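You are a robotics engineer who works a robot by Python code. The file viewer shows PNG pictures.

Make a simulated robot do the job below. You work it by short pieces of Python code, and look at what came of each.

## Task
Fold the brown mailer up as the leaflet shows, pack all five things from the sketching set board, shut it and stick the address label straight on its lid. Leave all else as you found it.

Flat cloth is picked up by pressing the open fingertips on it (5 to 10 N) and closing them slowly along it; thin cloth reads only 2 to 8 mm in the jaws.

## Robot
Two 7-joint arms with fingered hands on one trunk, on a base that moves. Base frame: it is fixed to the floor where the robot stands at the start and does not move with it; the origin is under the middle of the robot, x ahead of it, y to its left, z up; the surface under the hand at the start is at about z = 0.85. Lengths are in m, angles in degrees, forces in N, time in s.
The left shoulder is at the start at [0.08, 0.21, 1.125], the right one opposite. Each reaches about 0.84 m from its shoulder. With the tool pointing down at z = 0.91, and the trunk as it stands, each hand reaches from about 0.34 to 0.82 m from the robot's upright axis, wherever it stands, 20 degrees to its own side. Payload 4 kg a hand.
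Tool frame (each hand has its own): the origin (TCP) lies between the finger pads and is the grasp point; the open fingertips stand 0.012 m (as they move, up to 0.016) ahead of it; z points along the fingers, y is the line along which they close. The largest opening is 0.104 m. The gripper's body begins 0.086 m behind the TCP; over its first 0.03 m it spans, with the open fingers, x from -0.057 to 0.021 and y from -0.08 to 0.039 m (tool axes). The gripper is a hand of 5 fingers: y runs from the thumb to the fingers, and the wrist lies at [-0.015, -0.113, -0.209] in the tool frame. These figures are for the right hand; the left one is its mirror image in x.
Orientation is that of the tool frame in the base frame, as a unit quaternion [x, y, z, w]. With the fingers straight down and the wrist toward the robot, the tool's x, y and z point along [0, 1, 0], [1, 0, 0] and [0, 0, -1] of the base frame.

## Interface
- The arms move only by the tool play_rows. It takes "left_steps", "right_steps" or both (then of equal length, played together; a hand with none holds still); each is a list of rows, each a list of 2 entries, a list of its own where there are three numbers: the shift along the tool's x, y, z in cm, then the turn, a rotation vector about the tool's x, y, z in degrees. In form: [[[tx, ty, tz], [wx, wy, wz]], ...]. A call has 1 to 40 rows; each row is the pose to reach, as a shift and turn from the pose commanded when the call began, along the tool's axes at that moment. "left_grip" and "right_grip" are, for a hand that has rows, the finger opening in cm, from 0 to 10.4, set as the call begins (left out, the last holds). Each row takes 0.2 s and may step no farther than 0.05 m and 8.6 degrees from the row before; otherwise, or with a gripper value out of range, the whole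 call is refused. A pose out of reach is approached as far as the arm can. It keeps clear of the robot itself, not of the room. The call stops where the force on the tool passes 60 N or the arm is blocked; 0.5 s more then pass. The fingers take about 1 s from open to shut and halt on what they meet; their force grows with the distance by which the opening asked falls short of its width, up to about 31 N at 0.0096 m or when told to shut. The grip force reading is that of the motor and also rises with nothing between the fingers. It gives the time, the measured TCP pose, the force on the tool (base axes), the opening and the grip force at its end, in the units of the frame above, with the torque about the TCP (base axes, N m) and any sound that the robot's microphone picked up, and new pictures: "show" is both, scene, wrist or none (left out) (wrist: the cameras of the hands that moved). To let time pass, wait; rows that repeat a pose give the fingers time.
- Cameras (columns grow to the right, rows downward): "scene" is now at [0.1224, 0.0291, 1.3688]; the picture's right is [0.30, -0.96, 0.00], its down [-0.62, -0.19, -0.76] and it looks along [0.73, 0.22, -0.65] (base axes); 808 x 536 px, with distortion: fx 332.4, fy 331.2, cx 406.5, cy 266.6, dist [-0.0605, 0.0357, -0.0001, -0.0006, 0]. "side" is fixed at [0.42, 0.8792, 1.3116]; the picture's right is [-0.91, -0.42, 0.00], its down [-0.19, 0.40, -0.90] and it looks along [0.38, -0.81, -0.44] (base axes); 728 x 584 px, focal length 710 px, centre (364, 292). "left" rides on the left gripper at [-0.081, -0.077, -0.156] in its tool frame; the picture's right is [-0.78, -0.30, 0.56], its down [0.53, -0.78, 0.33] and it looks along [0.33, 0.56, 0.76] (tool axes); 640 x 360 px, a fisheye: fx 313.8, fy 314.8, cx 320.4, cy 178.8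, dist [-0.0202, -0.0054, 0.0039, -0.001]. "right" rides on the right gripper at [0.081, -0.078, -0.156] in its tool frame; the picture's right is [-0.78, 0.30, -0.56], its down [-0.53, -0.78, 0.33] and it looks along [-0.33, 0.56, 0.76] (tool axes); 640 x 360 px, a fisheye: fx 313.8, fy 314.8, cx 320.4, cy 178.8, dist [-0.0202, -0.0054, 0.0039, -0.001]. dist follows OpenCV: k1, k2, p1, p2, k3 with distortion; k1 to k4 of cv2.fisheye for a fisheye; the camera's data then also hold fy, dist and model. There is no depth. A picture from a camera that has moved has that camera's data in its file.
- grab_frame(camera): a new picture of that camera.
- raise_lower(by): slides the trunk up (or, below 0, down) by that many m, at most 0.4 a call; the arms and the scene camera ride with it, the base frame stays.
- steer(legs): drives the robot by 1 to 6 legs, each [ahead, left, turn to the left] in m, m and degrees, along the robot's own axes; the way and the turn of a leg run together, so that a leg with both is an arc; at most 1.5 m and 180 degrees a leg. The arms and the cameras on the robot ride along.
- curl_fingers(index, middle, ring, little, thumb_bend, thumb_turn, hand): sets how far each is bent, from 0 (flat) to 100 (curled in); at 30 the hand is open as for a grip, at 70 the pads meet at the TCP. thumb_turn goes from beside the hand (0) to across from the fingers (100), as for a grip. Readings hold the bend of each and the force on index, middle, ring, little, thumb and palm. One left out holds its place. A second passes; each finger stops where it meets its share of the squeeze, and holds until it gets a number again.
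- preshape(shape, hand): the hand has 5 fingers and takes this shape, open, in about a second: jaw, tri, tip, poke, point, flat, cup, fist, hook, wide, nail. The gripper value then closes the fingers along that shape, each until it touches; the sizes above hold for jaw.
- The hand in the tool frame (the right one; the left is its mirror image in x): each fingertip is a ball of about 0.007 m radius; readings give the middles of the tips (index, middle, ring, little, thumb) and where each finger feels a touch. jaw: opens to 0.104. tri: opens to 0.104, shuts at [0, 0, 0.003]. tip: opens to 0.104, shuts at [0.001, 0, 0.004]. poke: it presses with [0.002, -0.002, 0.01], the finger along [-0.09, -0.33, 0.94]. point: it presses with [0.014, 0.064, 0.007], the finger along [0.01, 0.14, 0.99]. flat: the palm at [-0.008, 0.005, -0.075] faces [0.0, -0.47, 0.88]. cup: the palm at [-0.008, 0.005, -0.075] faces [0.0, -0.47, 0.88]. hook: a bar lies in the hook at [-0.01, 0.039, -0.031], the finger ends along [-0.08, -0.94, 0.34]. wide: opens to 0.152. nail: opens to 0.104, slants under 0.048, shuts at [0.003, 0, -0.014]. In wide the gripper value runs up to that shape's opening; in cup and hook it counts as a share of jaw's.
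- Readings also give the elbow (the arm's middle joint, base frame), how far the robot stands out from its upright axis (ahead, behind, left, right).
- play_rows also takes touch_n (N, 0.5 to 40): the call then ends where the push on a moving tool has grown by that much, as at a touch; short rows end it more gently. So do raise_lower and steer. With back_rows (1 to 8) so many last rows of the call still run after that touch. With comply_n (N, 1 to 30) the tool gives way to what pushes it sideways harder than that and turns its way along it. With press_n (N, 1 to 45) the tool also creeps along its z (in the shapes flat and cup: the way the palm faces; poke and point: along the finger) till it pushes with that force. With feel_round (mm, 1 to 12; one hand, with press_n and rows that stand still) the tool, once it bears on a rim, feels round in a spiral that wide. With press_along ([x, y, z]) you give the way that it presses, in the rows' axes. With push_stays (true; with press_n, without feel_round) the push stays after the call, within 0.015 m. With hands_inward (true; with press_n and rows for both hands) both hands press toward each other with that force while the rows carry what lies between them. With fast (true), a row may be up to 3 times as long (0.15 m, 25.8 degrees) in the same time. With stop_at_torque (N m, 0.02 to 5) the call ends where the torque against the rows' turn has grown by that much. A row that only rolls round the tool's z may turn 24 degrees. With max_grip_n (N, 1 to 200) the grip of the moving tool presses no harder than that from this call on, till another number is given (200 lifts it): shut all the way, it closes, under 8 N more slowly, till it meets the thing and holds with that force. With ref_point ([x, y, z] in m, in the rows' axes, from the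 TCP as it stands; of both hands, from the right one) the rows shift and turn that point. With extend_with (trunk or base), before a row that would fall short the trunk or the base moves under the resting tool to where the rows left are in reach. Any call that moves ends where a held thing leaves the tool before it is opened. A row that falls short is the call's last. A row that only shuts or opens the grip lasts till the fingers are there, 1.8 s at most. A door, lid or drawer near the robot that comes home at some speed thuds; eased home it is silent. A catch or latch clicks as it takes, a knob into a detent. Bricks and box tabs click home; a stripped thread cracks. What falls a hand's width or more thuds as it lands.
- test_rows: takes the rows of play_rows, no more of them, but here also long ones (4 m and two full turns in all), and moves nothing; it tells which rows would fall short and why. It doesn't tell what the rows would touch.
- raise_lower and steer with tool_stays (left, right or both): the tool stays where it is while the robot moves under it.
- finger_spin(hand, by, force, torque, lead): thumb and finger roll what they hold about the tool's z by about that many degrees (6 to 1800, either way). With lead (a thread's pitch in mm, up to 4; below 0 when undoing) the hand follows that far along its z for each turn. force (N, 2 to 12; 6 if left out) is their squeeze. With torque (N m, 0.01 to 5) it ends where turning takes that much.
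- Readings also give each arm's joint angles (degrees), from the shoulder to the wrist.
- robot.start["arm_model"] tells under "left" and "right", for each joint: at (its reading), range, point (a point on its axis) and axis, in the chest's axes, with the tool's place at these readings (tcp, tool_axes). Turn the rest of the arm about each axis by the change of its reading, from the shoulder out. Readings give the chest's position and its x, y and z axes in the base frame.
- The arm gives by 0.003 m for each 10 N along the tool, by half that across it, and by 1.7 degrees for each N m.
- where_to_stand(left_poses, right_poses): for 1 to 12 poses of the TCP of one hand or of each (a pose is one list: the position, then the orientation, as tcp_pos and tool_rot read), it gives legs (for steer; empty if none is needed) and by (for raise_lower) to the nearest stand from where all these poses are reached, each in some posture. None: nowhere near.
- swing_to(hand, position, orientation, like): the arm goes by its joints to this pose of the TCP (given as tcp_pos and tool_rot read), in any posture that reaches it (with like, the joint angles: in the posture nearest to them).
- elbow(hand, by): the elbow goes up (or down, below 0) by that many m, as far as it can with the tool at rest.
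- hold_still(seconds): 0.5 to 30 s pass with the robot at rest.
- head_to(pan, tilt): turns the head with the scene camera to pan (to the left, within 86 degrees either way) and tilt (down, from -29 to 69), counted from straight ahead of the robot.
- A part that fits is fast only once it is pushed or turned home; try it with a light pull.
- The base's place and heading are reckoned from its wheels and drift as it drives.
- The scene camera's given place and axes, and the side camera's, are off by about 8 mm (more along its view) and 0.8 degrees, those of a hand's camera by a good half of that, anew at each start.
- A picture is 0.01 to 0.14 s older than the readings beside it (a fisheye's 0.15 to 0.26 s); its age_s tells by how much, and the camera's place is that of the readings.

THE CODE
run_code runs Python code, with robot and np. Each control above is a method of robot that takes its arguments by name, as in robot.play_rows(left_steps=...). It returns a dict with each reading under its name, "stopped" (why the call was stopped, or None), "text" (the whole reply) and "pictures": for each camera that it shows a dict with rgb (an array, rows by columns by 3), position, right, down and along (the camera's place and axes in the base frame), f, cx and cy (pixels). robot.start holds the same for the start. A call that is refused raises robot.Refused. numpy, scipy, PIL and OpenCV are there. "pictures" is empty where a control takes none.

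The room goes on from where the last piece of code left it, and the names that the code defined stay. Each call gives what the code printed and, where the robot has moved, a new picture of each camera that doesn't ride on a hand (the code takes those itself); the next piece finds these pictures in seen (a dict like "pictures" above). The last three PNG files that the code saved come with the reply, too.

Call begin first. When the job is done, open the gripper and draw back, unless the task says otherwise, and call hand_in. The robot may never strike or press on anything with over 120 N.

Request:
begin()

```text
The code runs in /workdir/runs/start0.
time_s: 0.0
left_tcp_pos: [0.4356, 0.3538, 1.1206]
left_tool_rot: [0.708, 0.707, -0.001, 0.0]
left_ft_force: [0.0, 0.3, -0.6]
left_ft_torque: [0.0, 0.03, 0.01]
left_grip_width: 0.1036
left_finger_force: 0.1
left_shape: jaw
left_bend: [30.0, 30.0, 30.0, 30.0, 30.0, 97.0]
left_finger forces: [0.0, 0.1, 0.0, 0.0, 0.0, 0.1]
left_fingertips: [[-0.0056, 0.0584, 0.0027], [0.0109, 0.0592, 0.0044], [0.0277, 0.0602, -0.0002], [0.0429, 0.0571, -0.0189], [0.0007, -0.0588, 0.0024]]
left_joint angles: [63.2, 84.0, -31.6, 100.5, 71.9, -115.4, 20.4]
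left_elbow: [0.205, 0.4791, 1.0809]
right_tcp_pos: [0.5336, -0.0009, 1.0658]
right_tool_rot: [0.707, 0.707, -0.001, 0.001]
right_ft_force: [0.3, 0.0, 0.0]
right_ft_torque: [-0.01, 0.01, 0.0]
right_grip_width: 0.1038
right_finger_force: 0.1
right_shape: jaw
right_bend: [30.0, 30.0, 30.0, 30.0, 30.0, 97.0]
right_finger forces: [0.0, 0.1, 0.0, 0.0, 0.0, 0.0]
right_fingertips: [[0.0067, 0.0582, 0.0031], [-0.0107, 0.0582, 0.0046], [-0.0285, 0.0585, 0.001], [-0.0431, 0.0567, -0.0188], [-0.0004, -0.0586, 0.0014]]
right_joint angles: [0.4, 81.1, -43.9, 84.8, 32.5, -115.5, 49.7]
right_elbow: [0.3757, -0.2283, 1.0634]
trunk travel left (down, up): [-0.5, 0.34]
robot x, y, heading: [0.0002, 0.0023, -0.1]
stands out: [0.609, 0.27, 0.552, 0.29]
chest position: [0.0039, 0.002, 1.1262]
chest axes: [[1.0, 0.0, -0.0027], [0.0, 1.0, -0.0012], [0.0027, 0.0012, 1.0]]
head pan, tilt: [17.2, 40.2]
at 0 s; pictures: scene, side
```

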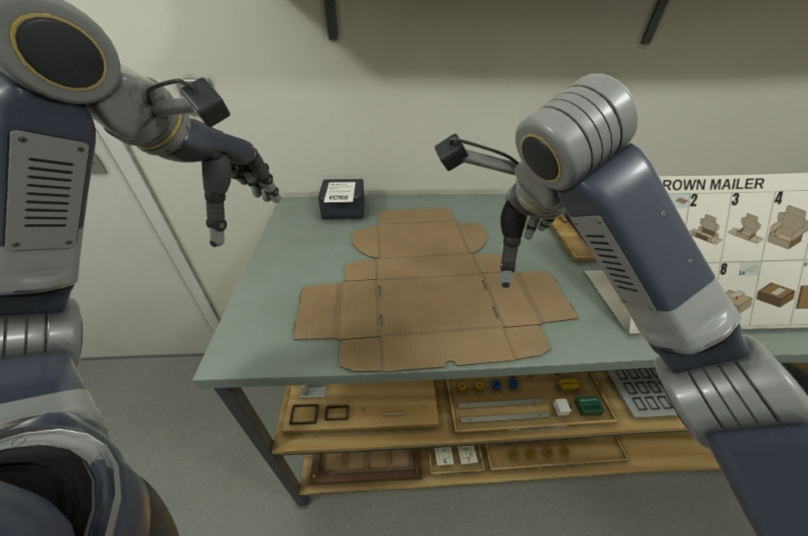

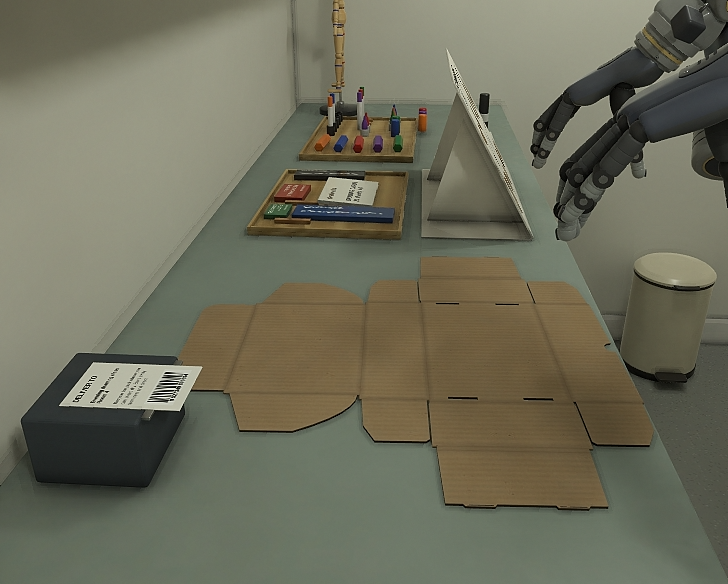

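```python
import json, os
print(robot.start.keys())
print(json.dumps(robot.start['arm_model'], default=lambda o: np.asarray(o).tolist()))
for k,v in robot.start['pictures'].items():
    print(k, {kk:(vv if kk!='rgb' else vv.shape) for kk,vv in v.items()})
print([m for m in dir(robot) if not m.startswith('_')])
print(os.getcwd(), os.listdir('.'))
```

```text
dict_keys(['stopped', 'text', 'time_s', 'left_tcp_pos', 'left_tool_rot', 'left_ft_force', 'left_ft_torque', 'left_grip_width', 'left_finger_force', 'left_shape', 'left_bend', 'left_finger forces', 'left_fingertips', 'left_joint angles', 'left_elbow', 'right_tcp_pos', 'right_tool_rot', 'right_ft_force', 'right_ft_torque', 'right_grip_width', 'right_finger_force', 'right_shape', 'right_bend', 'right_finger forces', 'right_fingertips', 'right_joint angles', 'right_elbow', 'trunk travel left (down, up)', 'robot x, y, heading', 'stands out', 'chest position', 'chest axes', 'head pan, tilt', 'pictures', 'arm_model'])
{"left": {"at": [63.21, 84.02, -31.57, 100.45, 71.92, -115.38, 20.38], "range": [[-107.0, 107.0], [-66.0, 124.0], [-147.0, 147.0], [2.0, 147.0], [-164.0, 164.0], [-115.0, 115.0], [-172.0, 172.0]], "point": [[0.0767, 0.2085, 0.0706], [0.0769, 0.2086, 0.0006], [0.1173, 0.2885, -0.0086], [0.2014, 0.4782, -0.047], [0.2306, 0.4309, 0.0338], [0.3153, 0.3664, 0.2078], [0.3576, 0.3665, 0.1521]], "axis": [[-0.0027, -0.0012, 1.0], [0.8927, -0.4507, 0.0019], [-0.4485, -0.888, 0.1019], [0.7374, -0.432, -0.5192], [-0.4153, 0.3162, -0.853], [-0.2775, -0.937, -0.2122], [-0.6048, -0.0013, 0.7964]], "slides": [false, false, false, false, false, false, false], "tcp": [0.4296, 0.3518, -0.001], "tool_axes": [[0.0001, 1.0, 0.0017], [1.0, -0.0001, 0.0037], [0.0037, 0.0017, -1.0]]}, "right": {"at": [0.39, 81.1, -43.88, 84.78, 32.47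, -115.48, 49.74], "range": [[-107.0, 107.0], [-66.0, 124.0], [-147.0, 147.0], [2.0, 147.0], [-164.0, 164.0], [-115.0, 115.0], [-172.0, 172.0]], "point": [[0.0767, -0.2115, 0.0701], [0.0769, -0.2114, 0.0001], [0.1659, -0.212, -0.0136], [0.3711, -0.2272, -0.0598], [0.3712, -0.1597, 0.0114], [0.4128, -0.0194, 0.1534], [0.4552, -0.0193, 0.0977]], "axis": [[0.0027, 0.0012, -1.0], [-0.0068, -1.0, -0.0012], [0.9883, -0.0065, -0.1521], [0.1005, -0.7224, 0.6842], [0.2037, 0.688, 0.6965], [0.6076, -0.6467, 0.4611], [0.6054, 0.0012, -0.7959]], "slides": [false, false, false, false, false, false, false], "tcp": [0.5272, -0.004, -0.0552], "tool_axes": [[-0.0003, 1.0, 0.0014], [1.0, 0.0003, 0.0045], [0.0045, 0.0014, -1.0]]}}
scene {'position': array([0.1224, 0.0291, 1.3688]), 'right': array([ 2.953e-01, -9.554e-01,  4.000e-04]), 'down': array([-0.6192, -0.1916, -0.7615]), 'along': array([ 0.7276,  0.2246, -0.6482]), 'f': 332.4, 'cx': 406.5, 'cy': 266.6, 'fy': 331.2, 'dist': array([-0.0605,  0.0357, -0.0001, -0.0006,  0.    ]), 'model': 'radial', 'age_s': 0.028, 'rgb': (536, 808, 3)}
right {'position': array([0.4548, 0.0807, 1.2221]), 'right': array([ 0.2966, -0.7752,  0.5577]), 'down': array([-0.7771, -0.5354, -0.3309]), 'along': array([ 0.5551, -0.3353, -0.7612]), 'f': 313.8, 'cx': 320.4, 'cy': 178.8, 'fy': 314.8, 'dist': array([-0.0202, -0.0054,  0.0039, -0.001 ]), 'model': 'fisheye', 'age_s': 0.242, 'rgb': (360, 640, 3)}
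left {'position': array([0.3575, 0.2747, 1.2763]), 'right': array([-0.2969, -0.7772, -0.5548]), 'down': array([-0.778 ,  0.5338, -0.3313]), 'along': array([ 0.5537,  0.3333, -0.7632]), 'f': 313.8, 'cx': 320.4, 'cy': 178.8, 'fy': 314.8, 'dist': array([-0.0202, -0.0054,  0.0039, -0.001 ]), 'model': 'fisheye', 'age_s': 0.176, 'rgb': (360, 640, 3)}
side {'position': array([0.42  , 0.8792, 1.3116]), 'right': array([-0.9068, -0.4216,  0.    ]), 'down': array([-0.1861,  0.4003, -0.8973]), 'along': array([ 0.3782, -0.8136, -0.4415]), 'f': 710.0, 'cx': 364.0, 'cy': 292.0, 'age_s': 0.019, 'rgb': (584, 728, 3)}
['Refused', 'start']
/workdir/runs/start0 ['now.json', '.link', '.new', '.mark', '.shown', 'printed.txt', 'pics']
at 0 s; pictures: none, as the robot has not moved
```

```python
import cv2
from PIL import Image
from scipy.spatial.transform import Rotation as R, Slerp
np.set_printoptions(precision=4, suppress=True, linewidth=160)
S={'last':robot.start}
def save(pic,name,scale=1,crop=None):
    a=pic['rgb'] if isinstance(pic,dict) else pic
    if crop is not None:
        x0,y0,x1,y1=crop; a=a[y0:y1,x0:x1]
    if scale!=1:
        a=cv2.resize(np.ascontiguousarray(a),None,fx=scale,fy=scale,interpolation=cv2.INTER_CUBIC)
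    Image.fromarray(a).save(name if name.endswith('.png') else name+'.png')
def Kmat(p): return np.array([[p['f'],0,p['cx']],[0,p.get('fy',p['f']),p['cy']],[0,0,1.]])
def ray(p,u,v):
    K=Kmat(p); pt=np.array([[[u,v]]],float)
    if p.get('model')=='fisheye':
        x,y=cv2.fisheye.undistortPoints(pt,K,np.array(p['dist'],float))[0,0]
    elif 'dist' in p:
        x,y=cv2.undistortPoints(pt,K,np.array(p['dist'],float))[0,0]
    else:
        x,y=(u-p['cx'])/p['f'],(v-p['cy'])/p['f']
    d=x*np.array(p['right'])+y*np.array(p['down'])+np.array(p['along'])
    return np.array(p['position']),d/np.linalg.norm(d)
def onz(p,u,v,z=0.85):
    o,d=ray(p,u,v); return o+d*(z-o[2])/d[2]
def proj(p,P):
    P=np.atleast_2d(np.array(P,float))-np.array(p['position'])
    C=np.stack([P@p['right'],P@p['down'],P@p['along']],1)
    K=Kmat(p)
    if p.get('model')=='fisheye':
        return cv2.fisheye.projectPoints(C.reshape(-1,1,3),np.zeros(3),np.zeros(3),K,np.array(p['dist'],float))[0].reshape(-1,2)
    return cv2.projectPoints(C.reshape(-1,1,3),np.zeros(3),np.zeros(3),K,np.array(p.get('dist',np.zeros(5)),float))[0].reshape(-1,2)
def tri(obs):
    A=np.zeros((3,3));b=np.zeros(3)
    for p,u,v in obs:
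        o,d=ray(p,u,v);M=np.eye(3)-np.outer(d,d);A+=M;b+=M@o
    X=np.linalg.solve(A,b)
    return X,[np.linalg.norm(np.cross(X-ray(p,u,v)[0],ray(p,u,v)[1])) for p,u,v in obs]
r=robot.head_to(pan=-30,tilt=35)
S['last']=r
save(r['pictures']['scene'],'a',2)
f=robot.grab_frame(camera='right'); print(f.keys())
save(f['pictures']['right'],'b',2)
f=robot.grab_frame(camera='left')
save(f['pictures']['left'],'c',2)
```

```text
dict_keys(['stopped', 'text', 'taken', 'pictures'])
at 2 s; pictures: scene, side, a.png, b.png, c.png
```

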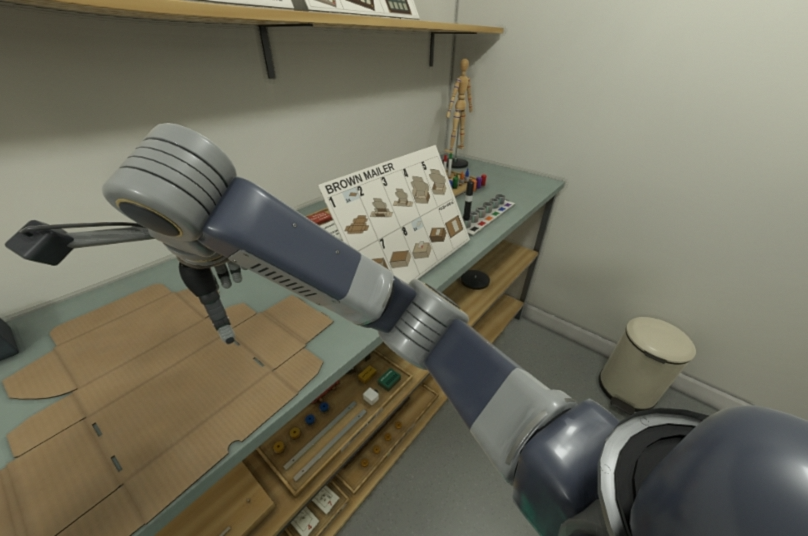

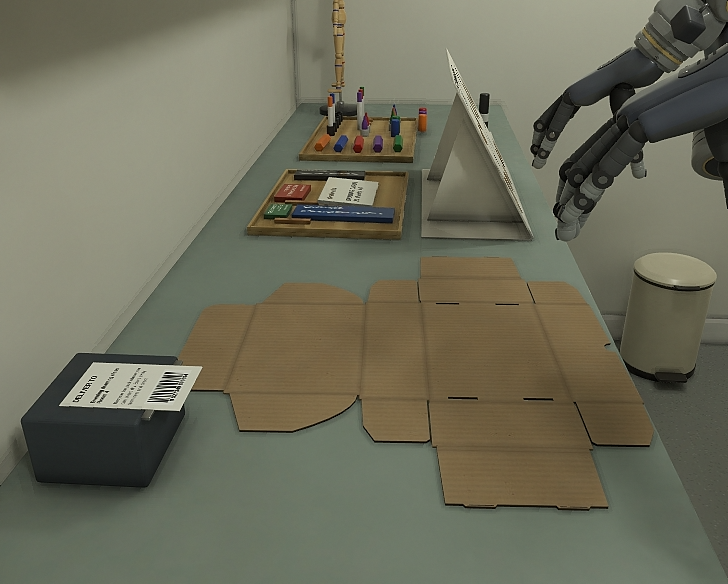

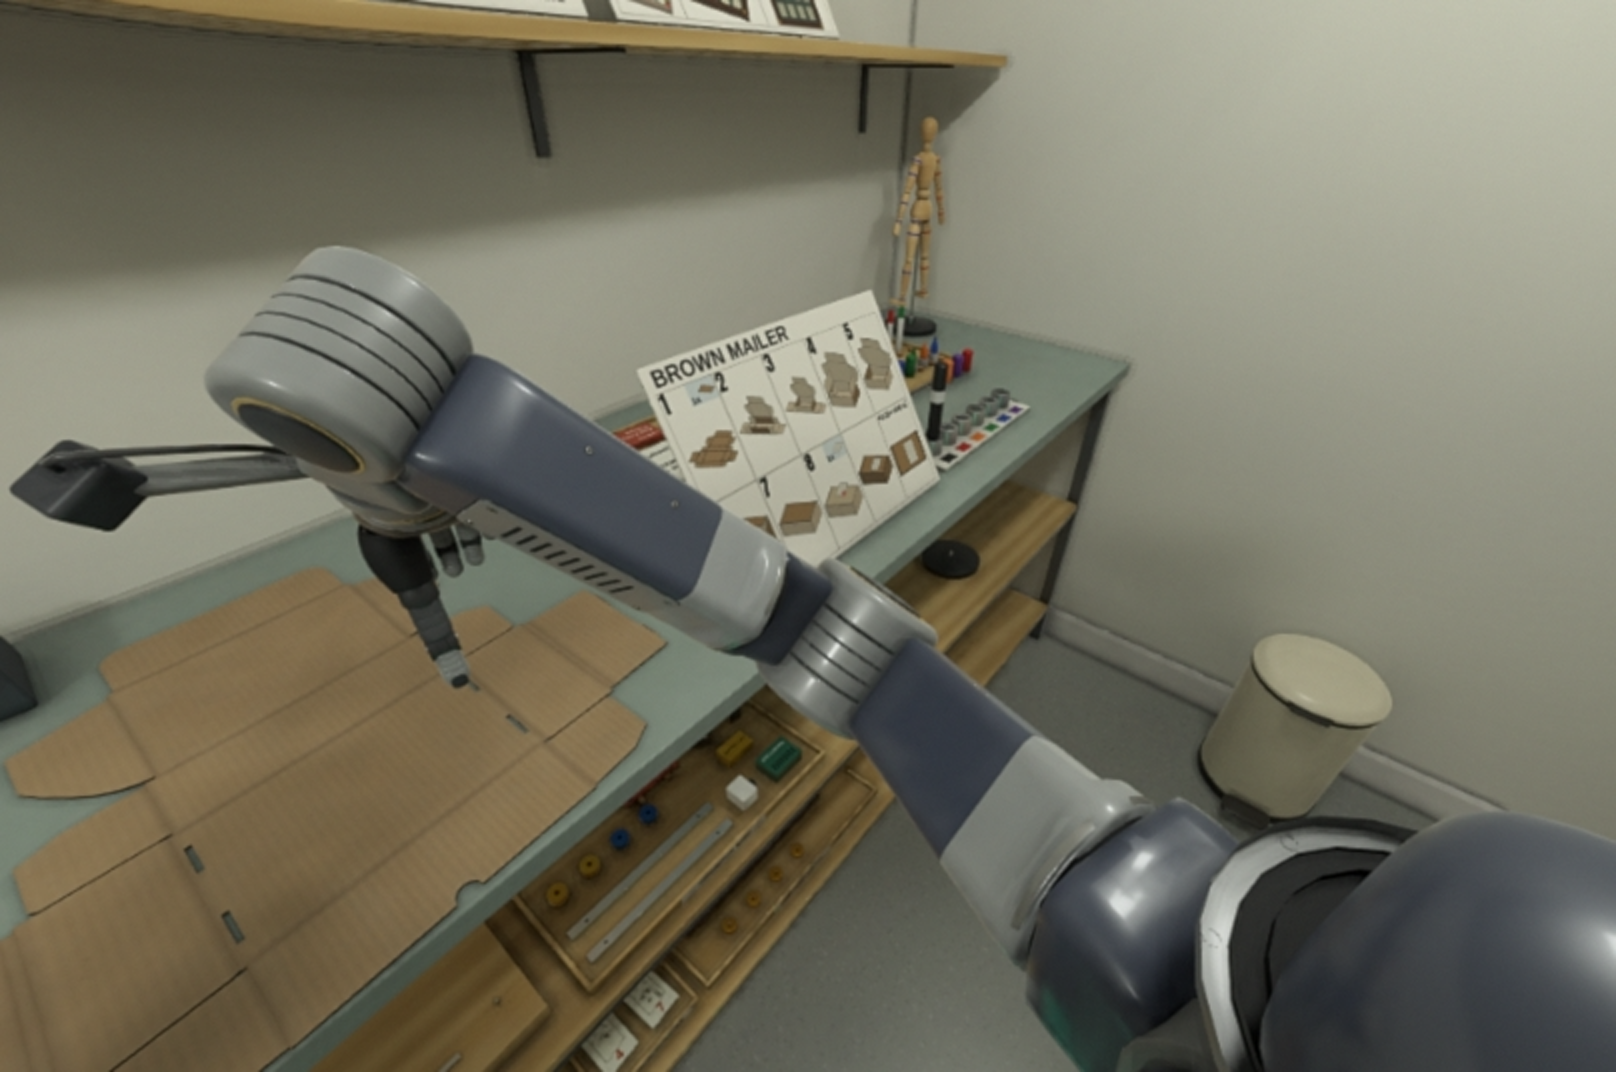

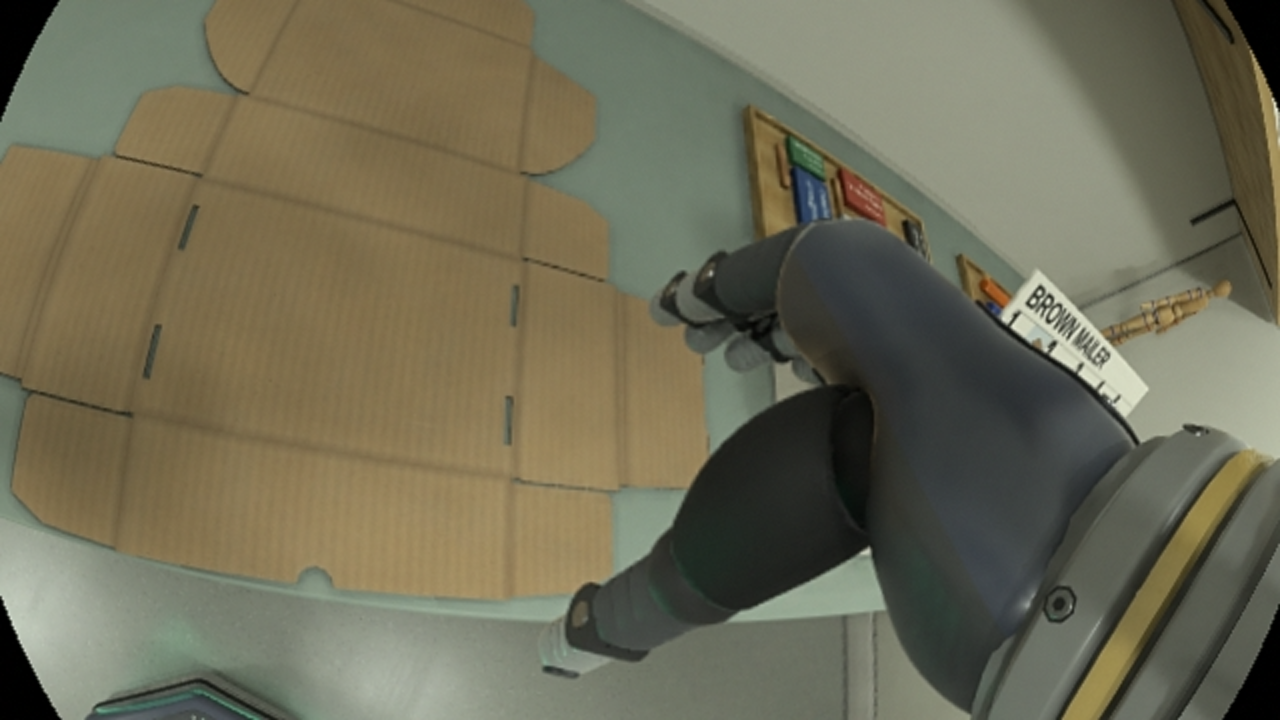

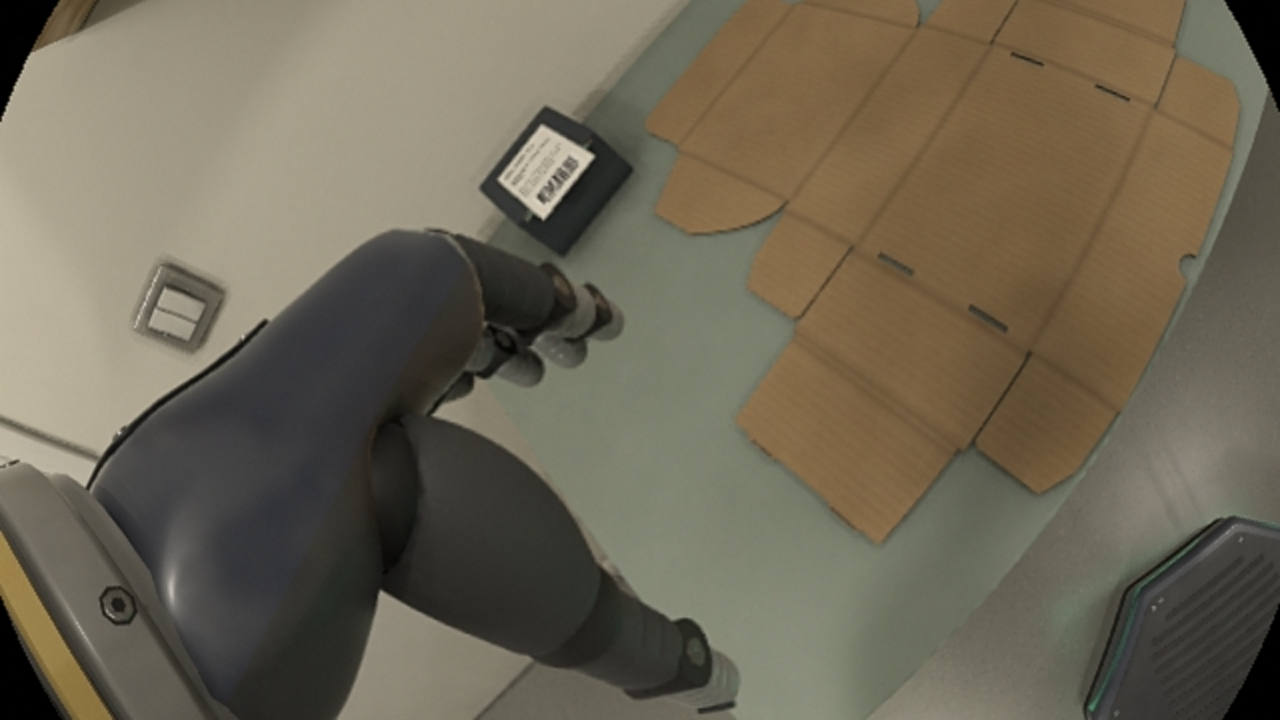

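```python
P0=robot.start['pictures']
sc=P0['scene']; sd=P0['side']; sc2=seen['scene']
print('table front', onz(sc,194,380), onz(sc,650,362), 'back', onz(sc,280,197), onz(sc,500,194))
print('side table', onz(sd,728,528), onz(sd,570,240), onz(sd,0,490), onz(sd,298,104))
print('leaflet base', onz(sd,421,237), onz(sd,535,239), onz(sd,422,170))
print('leaflet top L', tri([(sc2,319,184),(sd,448,50)]), 'top R',tri([(sc2,436,146),(sd,448,48)]))
print('leaflet bot R',onz(sc2,470,239))
print('board', onz(sd,245,233,0.86), onz(sd,403,237,0.86), onz(sd,408,171,0.86), onz(sd,285,170,0.86))
print('base corners', [onz(sc,*p) for p in [(380,337),(503,326),(482,274),(378,281)]])
print('base corners side', [onz(sd,*p) for p in [(430,400),(575,401),(535,304),(422,302)]])
print('label', tri([(sc,328,182),(sd,91,363)]))
save(sc,'a',4,(270,170,600,390))
save(sd,'b',3,(230,90,560,260))
```

```text
table front [0.3027 0.4722 0.85  ] [ 0.578 -0.298  0.85 ] back [0.917  0.7031 0.85  ] [1.1473 0.0248 0.85  ]
side table [0.3273 0.3197 0.85  ] [ 0.5781 -0.3065  0.85  ] [0.948 0.555 0.85 ] [ 1.5785 -1.1139  0.85  ]
leaflet base [ 0.8169 -0.2109  0.85  ] [ 0.6341 -0.2856  0.85  ] [ 0.96   -0.5938  0.85  ]
leaflet top L (array([ 0.7798, -0.2183,  1.1438]), [np.float64(0.020198930177940277), np.float64(0.02019893017793994)]) top R (array([ 0.9178, -0.608 ,  1.1148]), [np.float64(0.0010346131249656411), np.float64(0.0010346131249657226)])
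leaflet bot R [ 0.7955 -0.6699  0.85  ]
board [ 1.0915 -0.0761  0.86  ] [ 0.8362 -0.1743  0.86  ] [ 0.9735 -0.5417  0.86  ] [ 1.2233 -0.434   0.86  ]
base corners [array([0.4885, 0.1956, 0.85  ]), array([ 0.586 , -0.0299,  0.85  ]), array([0.7315, 0.0311, 0.85  ]), array([0.6366, 0.2562, 0.85  ])]
base corners side [array([0.6321, 0.2468, 0.85  ]), array([0.4839, 0.18  , 0.85  ]), array([ 0.5783, -0.039 ,  0.85  ]), array([0.7265, 0.023 , 0.85  ])]
label (array([0.8725, 0.4857, 0.9622]), [np.float64(0.008025924315212483), np.float64(0.008025924315212679)])
at 2 s; pictures: a.png, b.png
```

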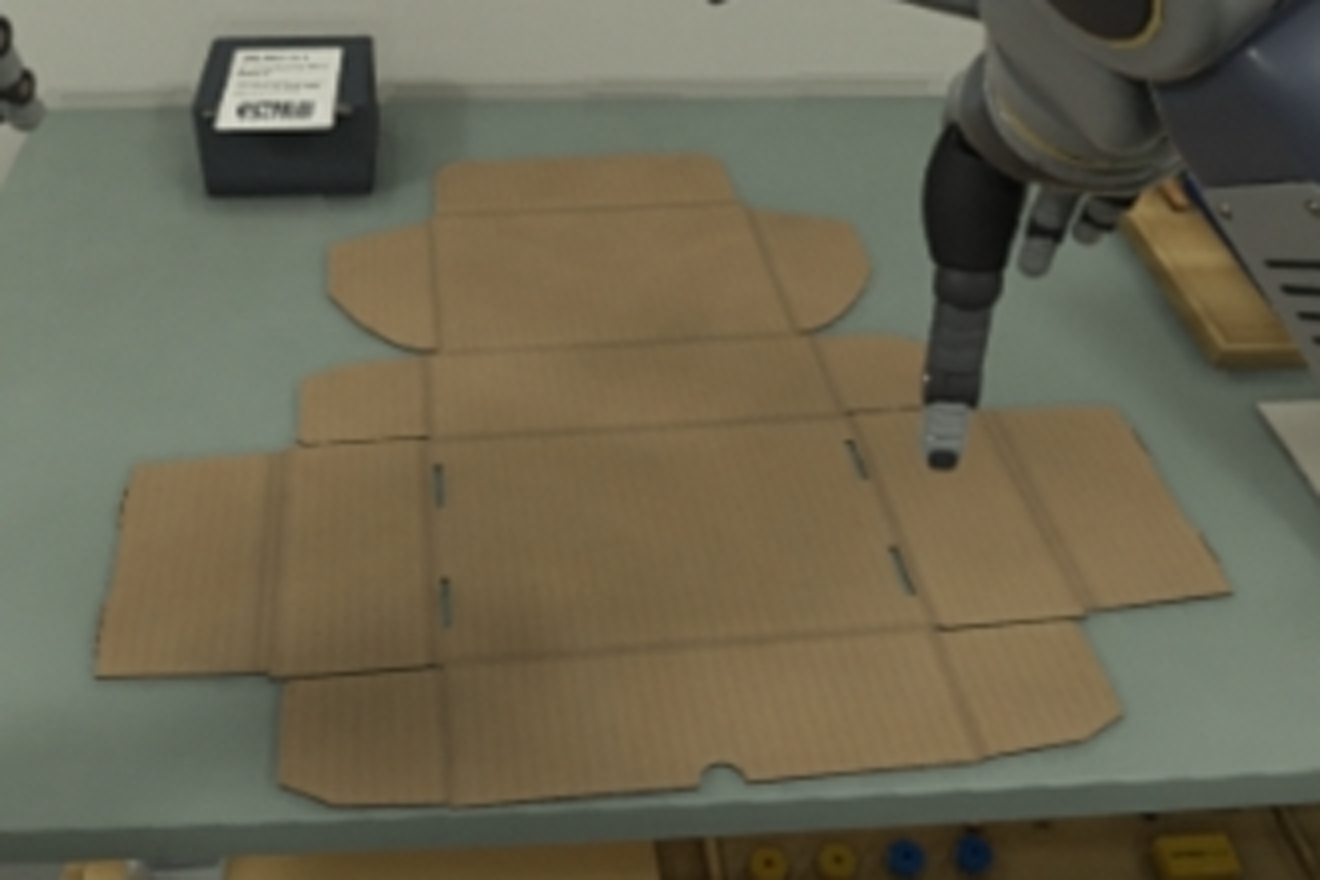

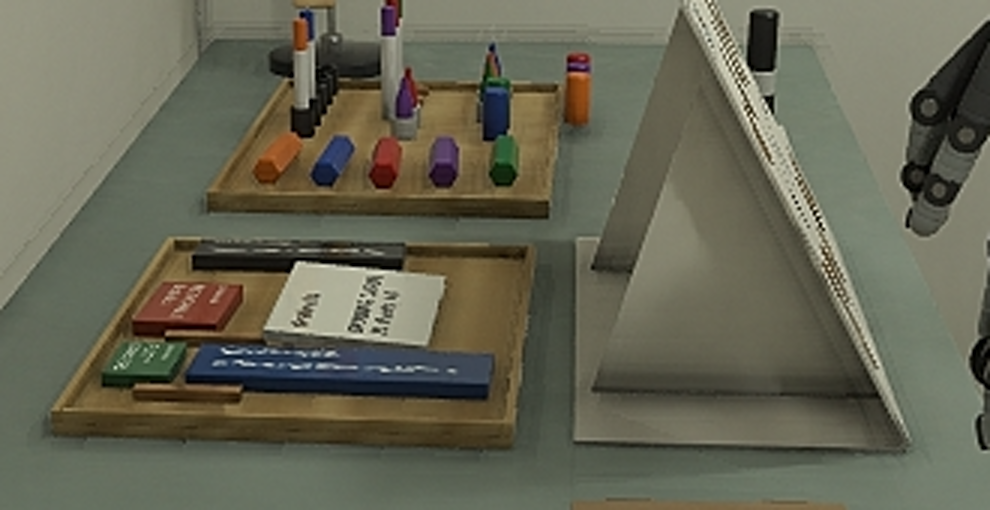

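```python
def upd(r):
    if 'left_tcp_pos' in r: S['last']=r
    return r
def pose(h):
    r=S['last']; return np.array(r[h+'_tcp_pos'],float), R.from_quat(r[h+'_tool_rot'])
def brief(r,hs=('left','right')):
    s=f"t={r.get('time_s')} stop={r.get('stopped')}"
    for h in hs:
        s+=f"\n {h}: p={np.array(r[h+'_tcp_pos'])} F={r[h+'_ft_force']} T={r[h+'_ft_torque']} w={r[h+'_grip_width']} ff={r[h+'_finger forces']} q={r[h+'_joint angles']} el={r[h+'_elbow']}"
    for l in r['text'].split('\n'):
        if any(w in l.lower() for w in ('sound','heard','click','thud','short','microphone')): print('  !!',l)
    print(s)
def interp(p0,R0,wps,step=0.03,astep=7.0):
    out=[]
    for p1,R1 in wps:
        p1=np.array(p1,float)
        d=np.linalg.norm(p1-p0); rv=(R0.inv()*R1).as_rotvec(); a=np.degrees(np.linalg.norm(rv))
        n=max(1,int(np.ceil(max(d/step,a/astep)-1e-6)))
        for i in range(1,n+1):
            out.append((p0+(p1-p0)*i/n, R0*R.from_rotvec(rv*i/n)))
        p0,R0=p1,R1
    return out
def torows(p0,R0,poses):
    return [[(R0.inv().apply(p-p0)*100).tolist(), np.degrees((R0.inv()*Rr).as_rotvec()).tolist()] for p,Rr in poses]
def test(h,wps):
    p0,R0=pose(h)
    r=robot.test_rows(**{h+'_steps':torows(p0,R0,[(np.array(p,float),q) for p,q in wps])})
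    print(r['text']); return r
def go(h,wps,step=0.03,astep=7.0,grip=None,quiet=False,**kw):
    p0,R0=pose(h)
    ps=interp(p0,R0,wps,step,astep)
    while ps:
        ch,ps=ps[:40],ps[40:]
        a={h+'_steps':torows(p0,R0,ch)}
        if grip is not None: a[h+'_grip']=grip
        r=upd(robot.play_rows(**a,**kw))
        if r['stopped']: break
        p0,R0=ch[-1]
    if not quiet: brief(r,(h,))
    return r
CAM={'right':(np.array([0.081,-0.078,-0.156]),np.array([[-0.78,0.30,-0.56],[-0.53,-0.78,0.33],[-0.33,0.56,0.76]])),
     'left':(np.array([-0.081,-0.077,-0.156]),np.array([[-0.78,-0.30,0.56],[0.53,-0.78,0.33],[0.33,0.56,0.76]]))}
def nrm(v): v=np.array(v,float); return v/np.linalg.norm(v)
def campose(h,cpos,target,up,off=35):
    c,M=CAM[h]; sg=-1 if h=='right' else 1
    v=nrm(np.cos(np.radians(off))*M[2]+sg*np.sin(np.radians(off))*M[0]); dn=nrm(M[1]-v*(M[1]@v))
    V=nrm(np.array(target)-cpos); D=-np.array(up,float); D=nrm(D-V*(D@V))
    Rm=R.from_matrix(np.stack([V,D,np.cross(V,D)],1)@np.stack([v,dn,np.cross(v,dn)],1).T)
    return cpos-Rm.apply(c),Rm
def grab(c): return robot.grab_frame(camera=c)['pictures'][c]
LC=np.array([0.776,-0.447,0.982]); LN=nrm([-0.82,-0.345,0.455]); LU=nrm([0.41,0.19,0.89]); LR=np.cross(LU,LN)
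print(LR)
tg=LC+0.0*LU-0.08*LR
p,q=campose('right',tg+0.28*LN,tg,LU,off=30)
print(p,q.as_matrix(), 'wrist',p+q.apply([-0.015,-0.113,-0.209]))
for t in robot.start['right_fingertips']: print((p+q.apply(t)-LC)@LN, p+q.apply(t))
test('right',[(p,q)])
```

```text
[ 0.3945 -0.9188  0.0144]
[ 0.672  -0.5072  1.0042] [[-0.0277  0.8058  0.5915]
 [ 0.9107 -0.2236  0.3473]
 [ 0.4121  0.5483 -0.7277]] wrist [ 0.4578 -0.5682  1.0882]
0.09315830984917225 [ 0.7206 -0.513   1.0366]
0.09356366521538596 [ 0.7219 -0.5284  1.0284]
0.09868727071610302 [ 0.7206 -0.5459  1.0238]
0.11935412632353729 [ 0.7078 -0.5657  1.0312]
0.13455093539459628 [ 0.6256 -0.494   0.9709]
every row is in reach
right fingertips at the last pose, as now bent (base frame): [[0.719, -0.515, 1.037], [0.721, -0.531, 1.029], [0.719, -0.548, 1.025], [0.706, -0.567, 1.032], [0.624, -0.495, 0.971]]
at 2 s; pictures: scene, side
```

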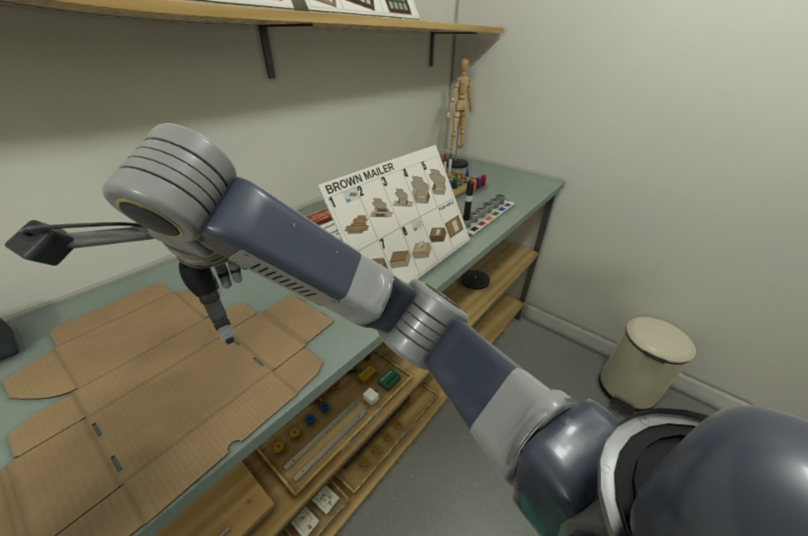

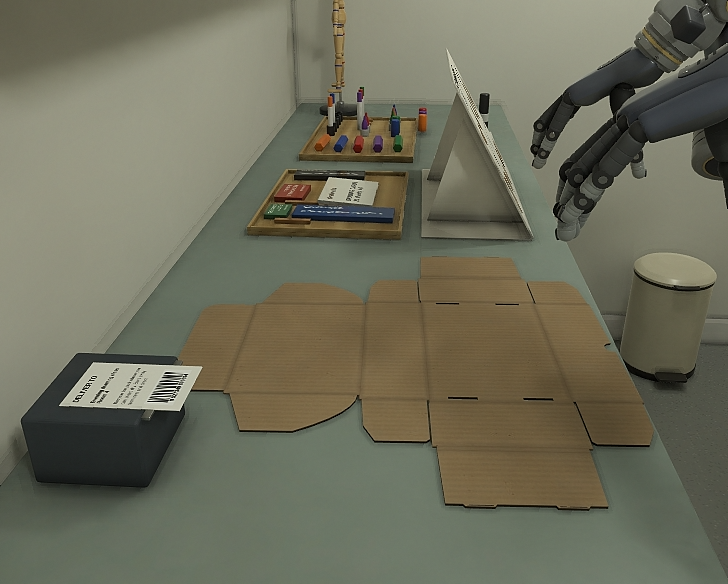

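```python
p0,R0=pose('right')
r=go('right',[([0.53,-0.3,1.07],Slerp([0,1],R.concatenate([R0,q]))(0.6)),(p,q)],step=0.04)
pic=grab('right'); save(pic,'a',2.5)
```

```text
t=5.0 stop=None
 right: p=[ 0.671  -0.5082  1.0035] F=[0.0, 0.0, -0.1] T=[-0.01, 0.0, 0.0] w=0.1036 ff=[0.0, 0.0, 0.1, 0.0, 0.0, 0.0] q=[53.6, 61.4, -22.3, 52.5, 75.1, -55.4, -26.1] el=[0.2256, -0.4186, 0.9646]
at 5 s; pictures: scene, side, a.png
```

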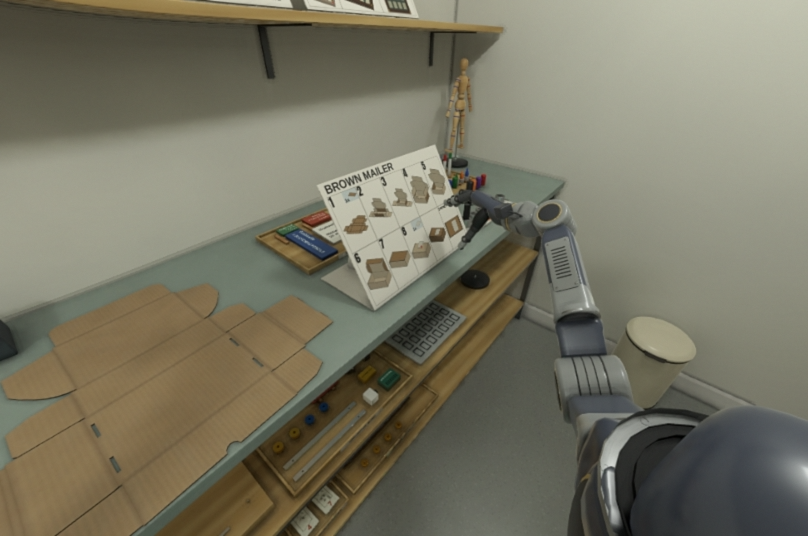

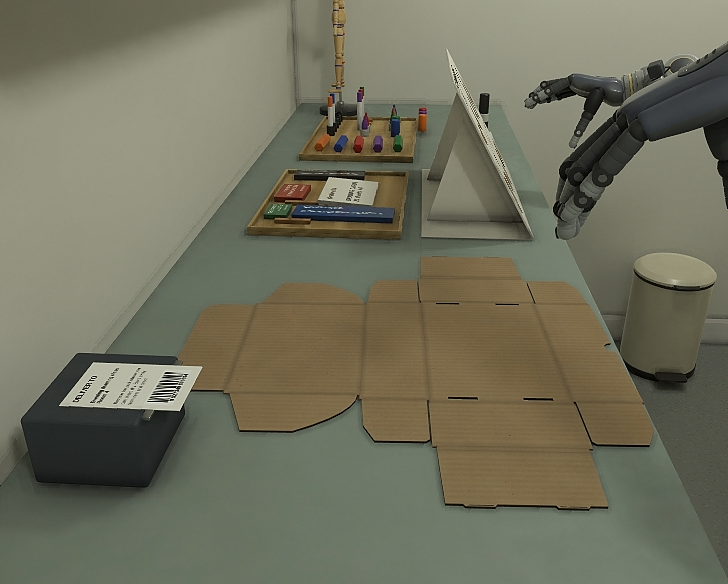

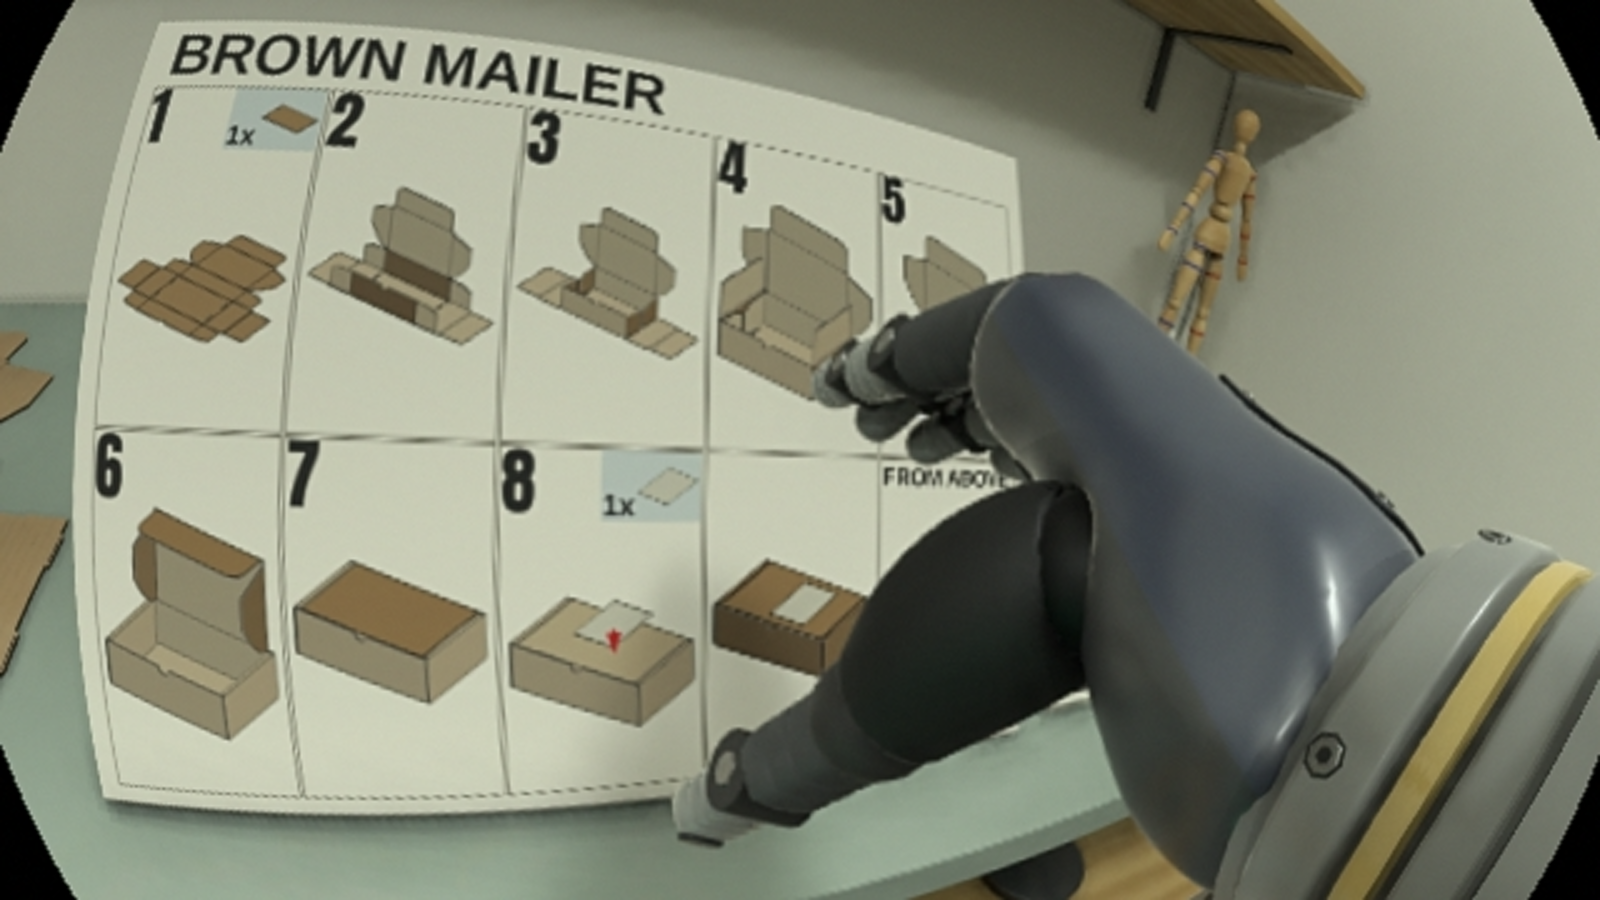

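```python
def rect(pic,C,ex,ey,w,h,ppm=3000):
    xs=(np.arange(int(w*ppm))/ppm-w/2); ys=(h/2-np.arange(int(h*ppm))/ppm)
    X,Y=np.meshgrid(xs,ys); P=np.array(C)+X[...,None]*np.array(ex)+Y[...,None]*np.array(ey)
    uv=proj(pic,P.reshape(-1,3)).reshape(X.shape+(2,)).astype(np.float32)
    return cv2.remap(pic['rgb'],uv[...,0],uv[...,1],cv2.INTER_CUBIC)
leaf1=pic
print('marker',tri([(seen['scene'],470,182),(sd,484,94)]))
tg=LC+0.04*LU+0.10*LR
p,q=campose('right',tg+0.25*LN+0.02*LU,tg,LU,off=32)
print(p)
for t in robot.start['right_fingertips']: print((p+q.apply(t)-LC)@LN, p+q.apply(t))
test('right',[(p,q)])
```

```text
marker (array([ 0.8593, -0.7013,  1.0086]), [np.float64(0.0004445369830958694), np.float64(0.0004445369830958977)])
[ 0.7839 -0.6607  1.0386]
0.06718516090931038 [ 0.8343 -0.6667  1.068 ]
0.06886621117595038 [ 0.8346 -0.6824  1.0604]
0.0751441083449977 [ 0.8324 -0.7001  1.0568]
0.09639045835308563 [ 0.8196 -0.719   1.066 ]
0.11394210321764807 [ 0.7358 -0.6475  1.0077]
right hand would fall short: row 1 (row 1: joint 4 at its end (1 is at the shoulder); short by 0.108 m and 3.0 degrees; no clear posture reaches the last pose from here; it does with the base 0.141 m ahead and -0.141 to the left; with extend_with the robot looks for a place from which the rows are in reach)
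right fingertips at the last pose, as now bent (base frame): [[0.833, -0.668, 1.069], [0.834, -0.684, 1.063], [0.831, -0.701, 1.06], [0.819, -0.72, 1.068], [0.735, -0.648, 1.009]]
at 5 s; pictures: scene, side
```

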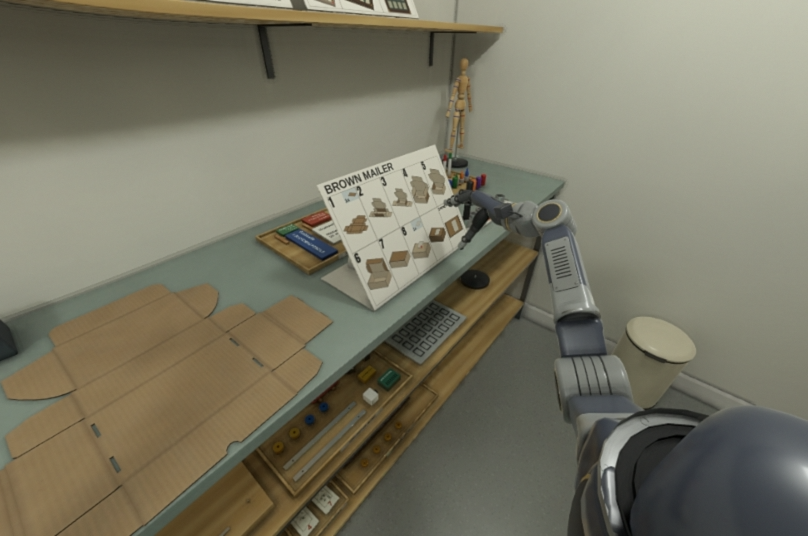

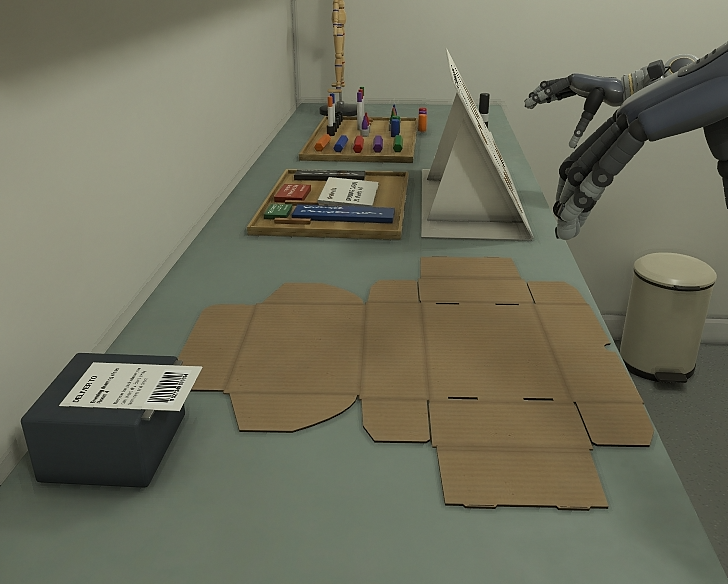

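```python
tg=LC+0.0*LU+0.13*LR
cp=LC+0.02*LR+0.23*LN+0.01*LU
p,q=campose('right',cp,tg,LU,off=22)
print(p)
for t in robot.start['right_fingertips']: print((p+q.apply(t)-LC)@LN, p+q.apply(t))
t=test('right',[(p,q)])
if 'every row' in t['text']:
    go('right',[(p,q)])
    pic=grab('right'); leaf2=pic; save(pic,'a',2.5)
    save(rect(pic,LC+0.1*LR,LR,LU,0.26,0.32,4000),'b')
    save(rect(leaf1,LC-0.08*LR,LR,LU,0.28,0.32,4000),'c')
```

```text
[ 0.7403 -0.6348  1.003 ]
0.08757980682679768 [ 0.7853 -0.6495  1.0377]
0.0926830475811946 [ 0.7824 -0.6655  1.0314]
0.10251739914529753 [ 0.7763 -0.6824  1.0291]
0.12628701013457583 [ 0.7585 -0.6968  1.0384]
0.11352274044704358 [ 0.6994 -0.6139  0.9667]
every row is in reach
right fingertips at the last pose, as now bent (base frame): [[0.784, -0.651, 1.039], [0.782, -0.667, 1.034], [0.775, -0.683, 1.032], [0.758, -0.698, 1.04], [0.699, -0.614, 0.967]]
t=6.5 stop=None
 right: p=[ 0.7385 -0.6348  1.0032] F=[-0.3, -0.9, 0.4] T=[0.04, 0.04, -0.01] w=0.1036 ff=[0.1, 0.0, 0.0, 0.0, 0.2, 0.0] q=[43.9, 85.4, -10.9, 2.2, 81.2, -35.3, -57.5] el=[0.2896, -0.4202, 1.0824]
at 6 s; pictures: scene, side, a.png, b.png, c.png
```

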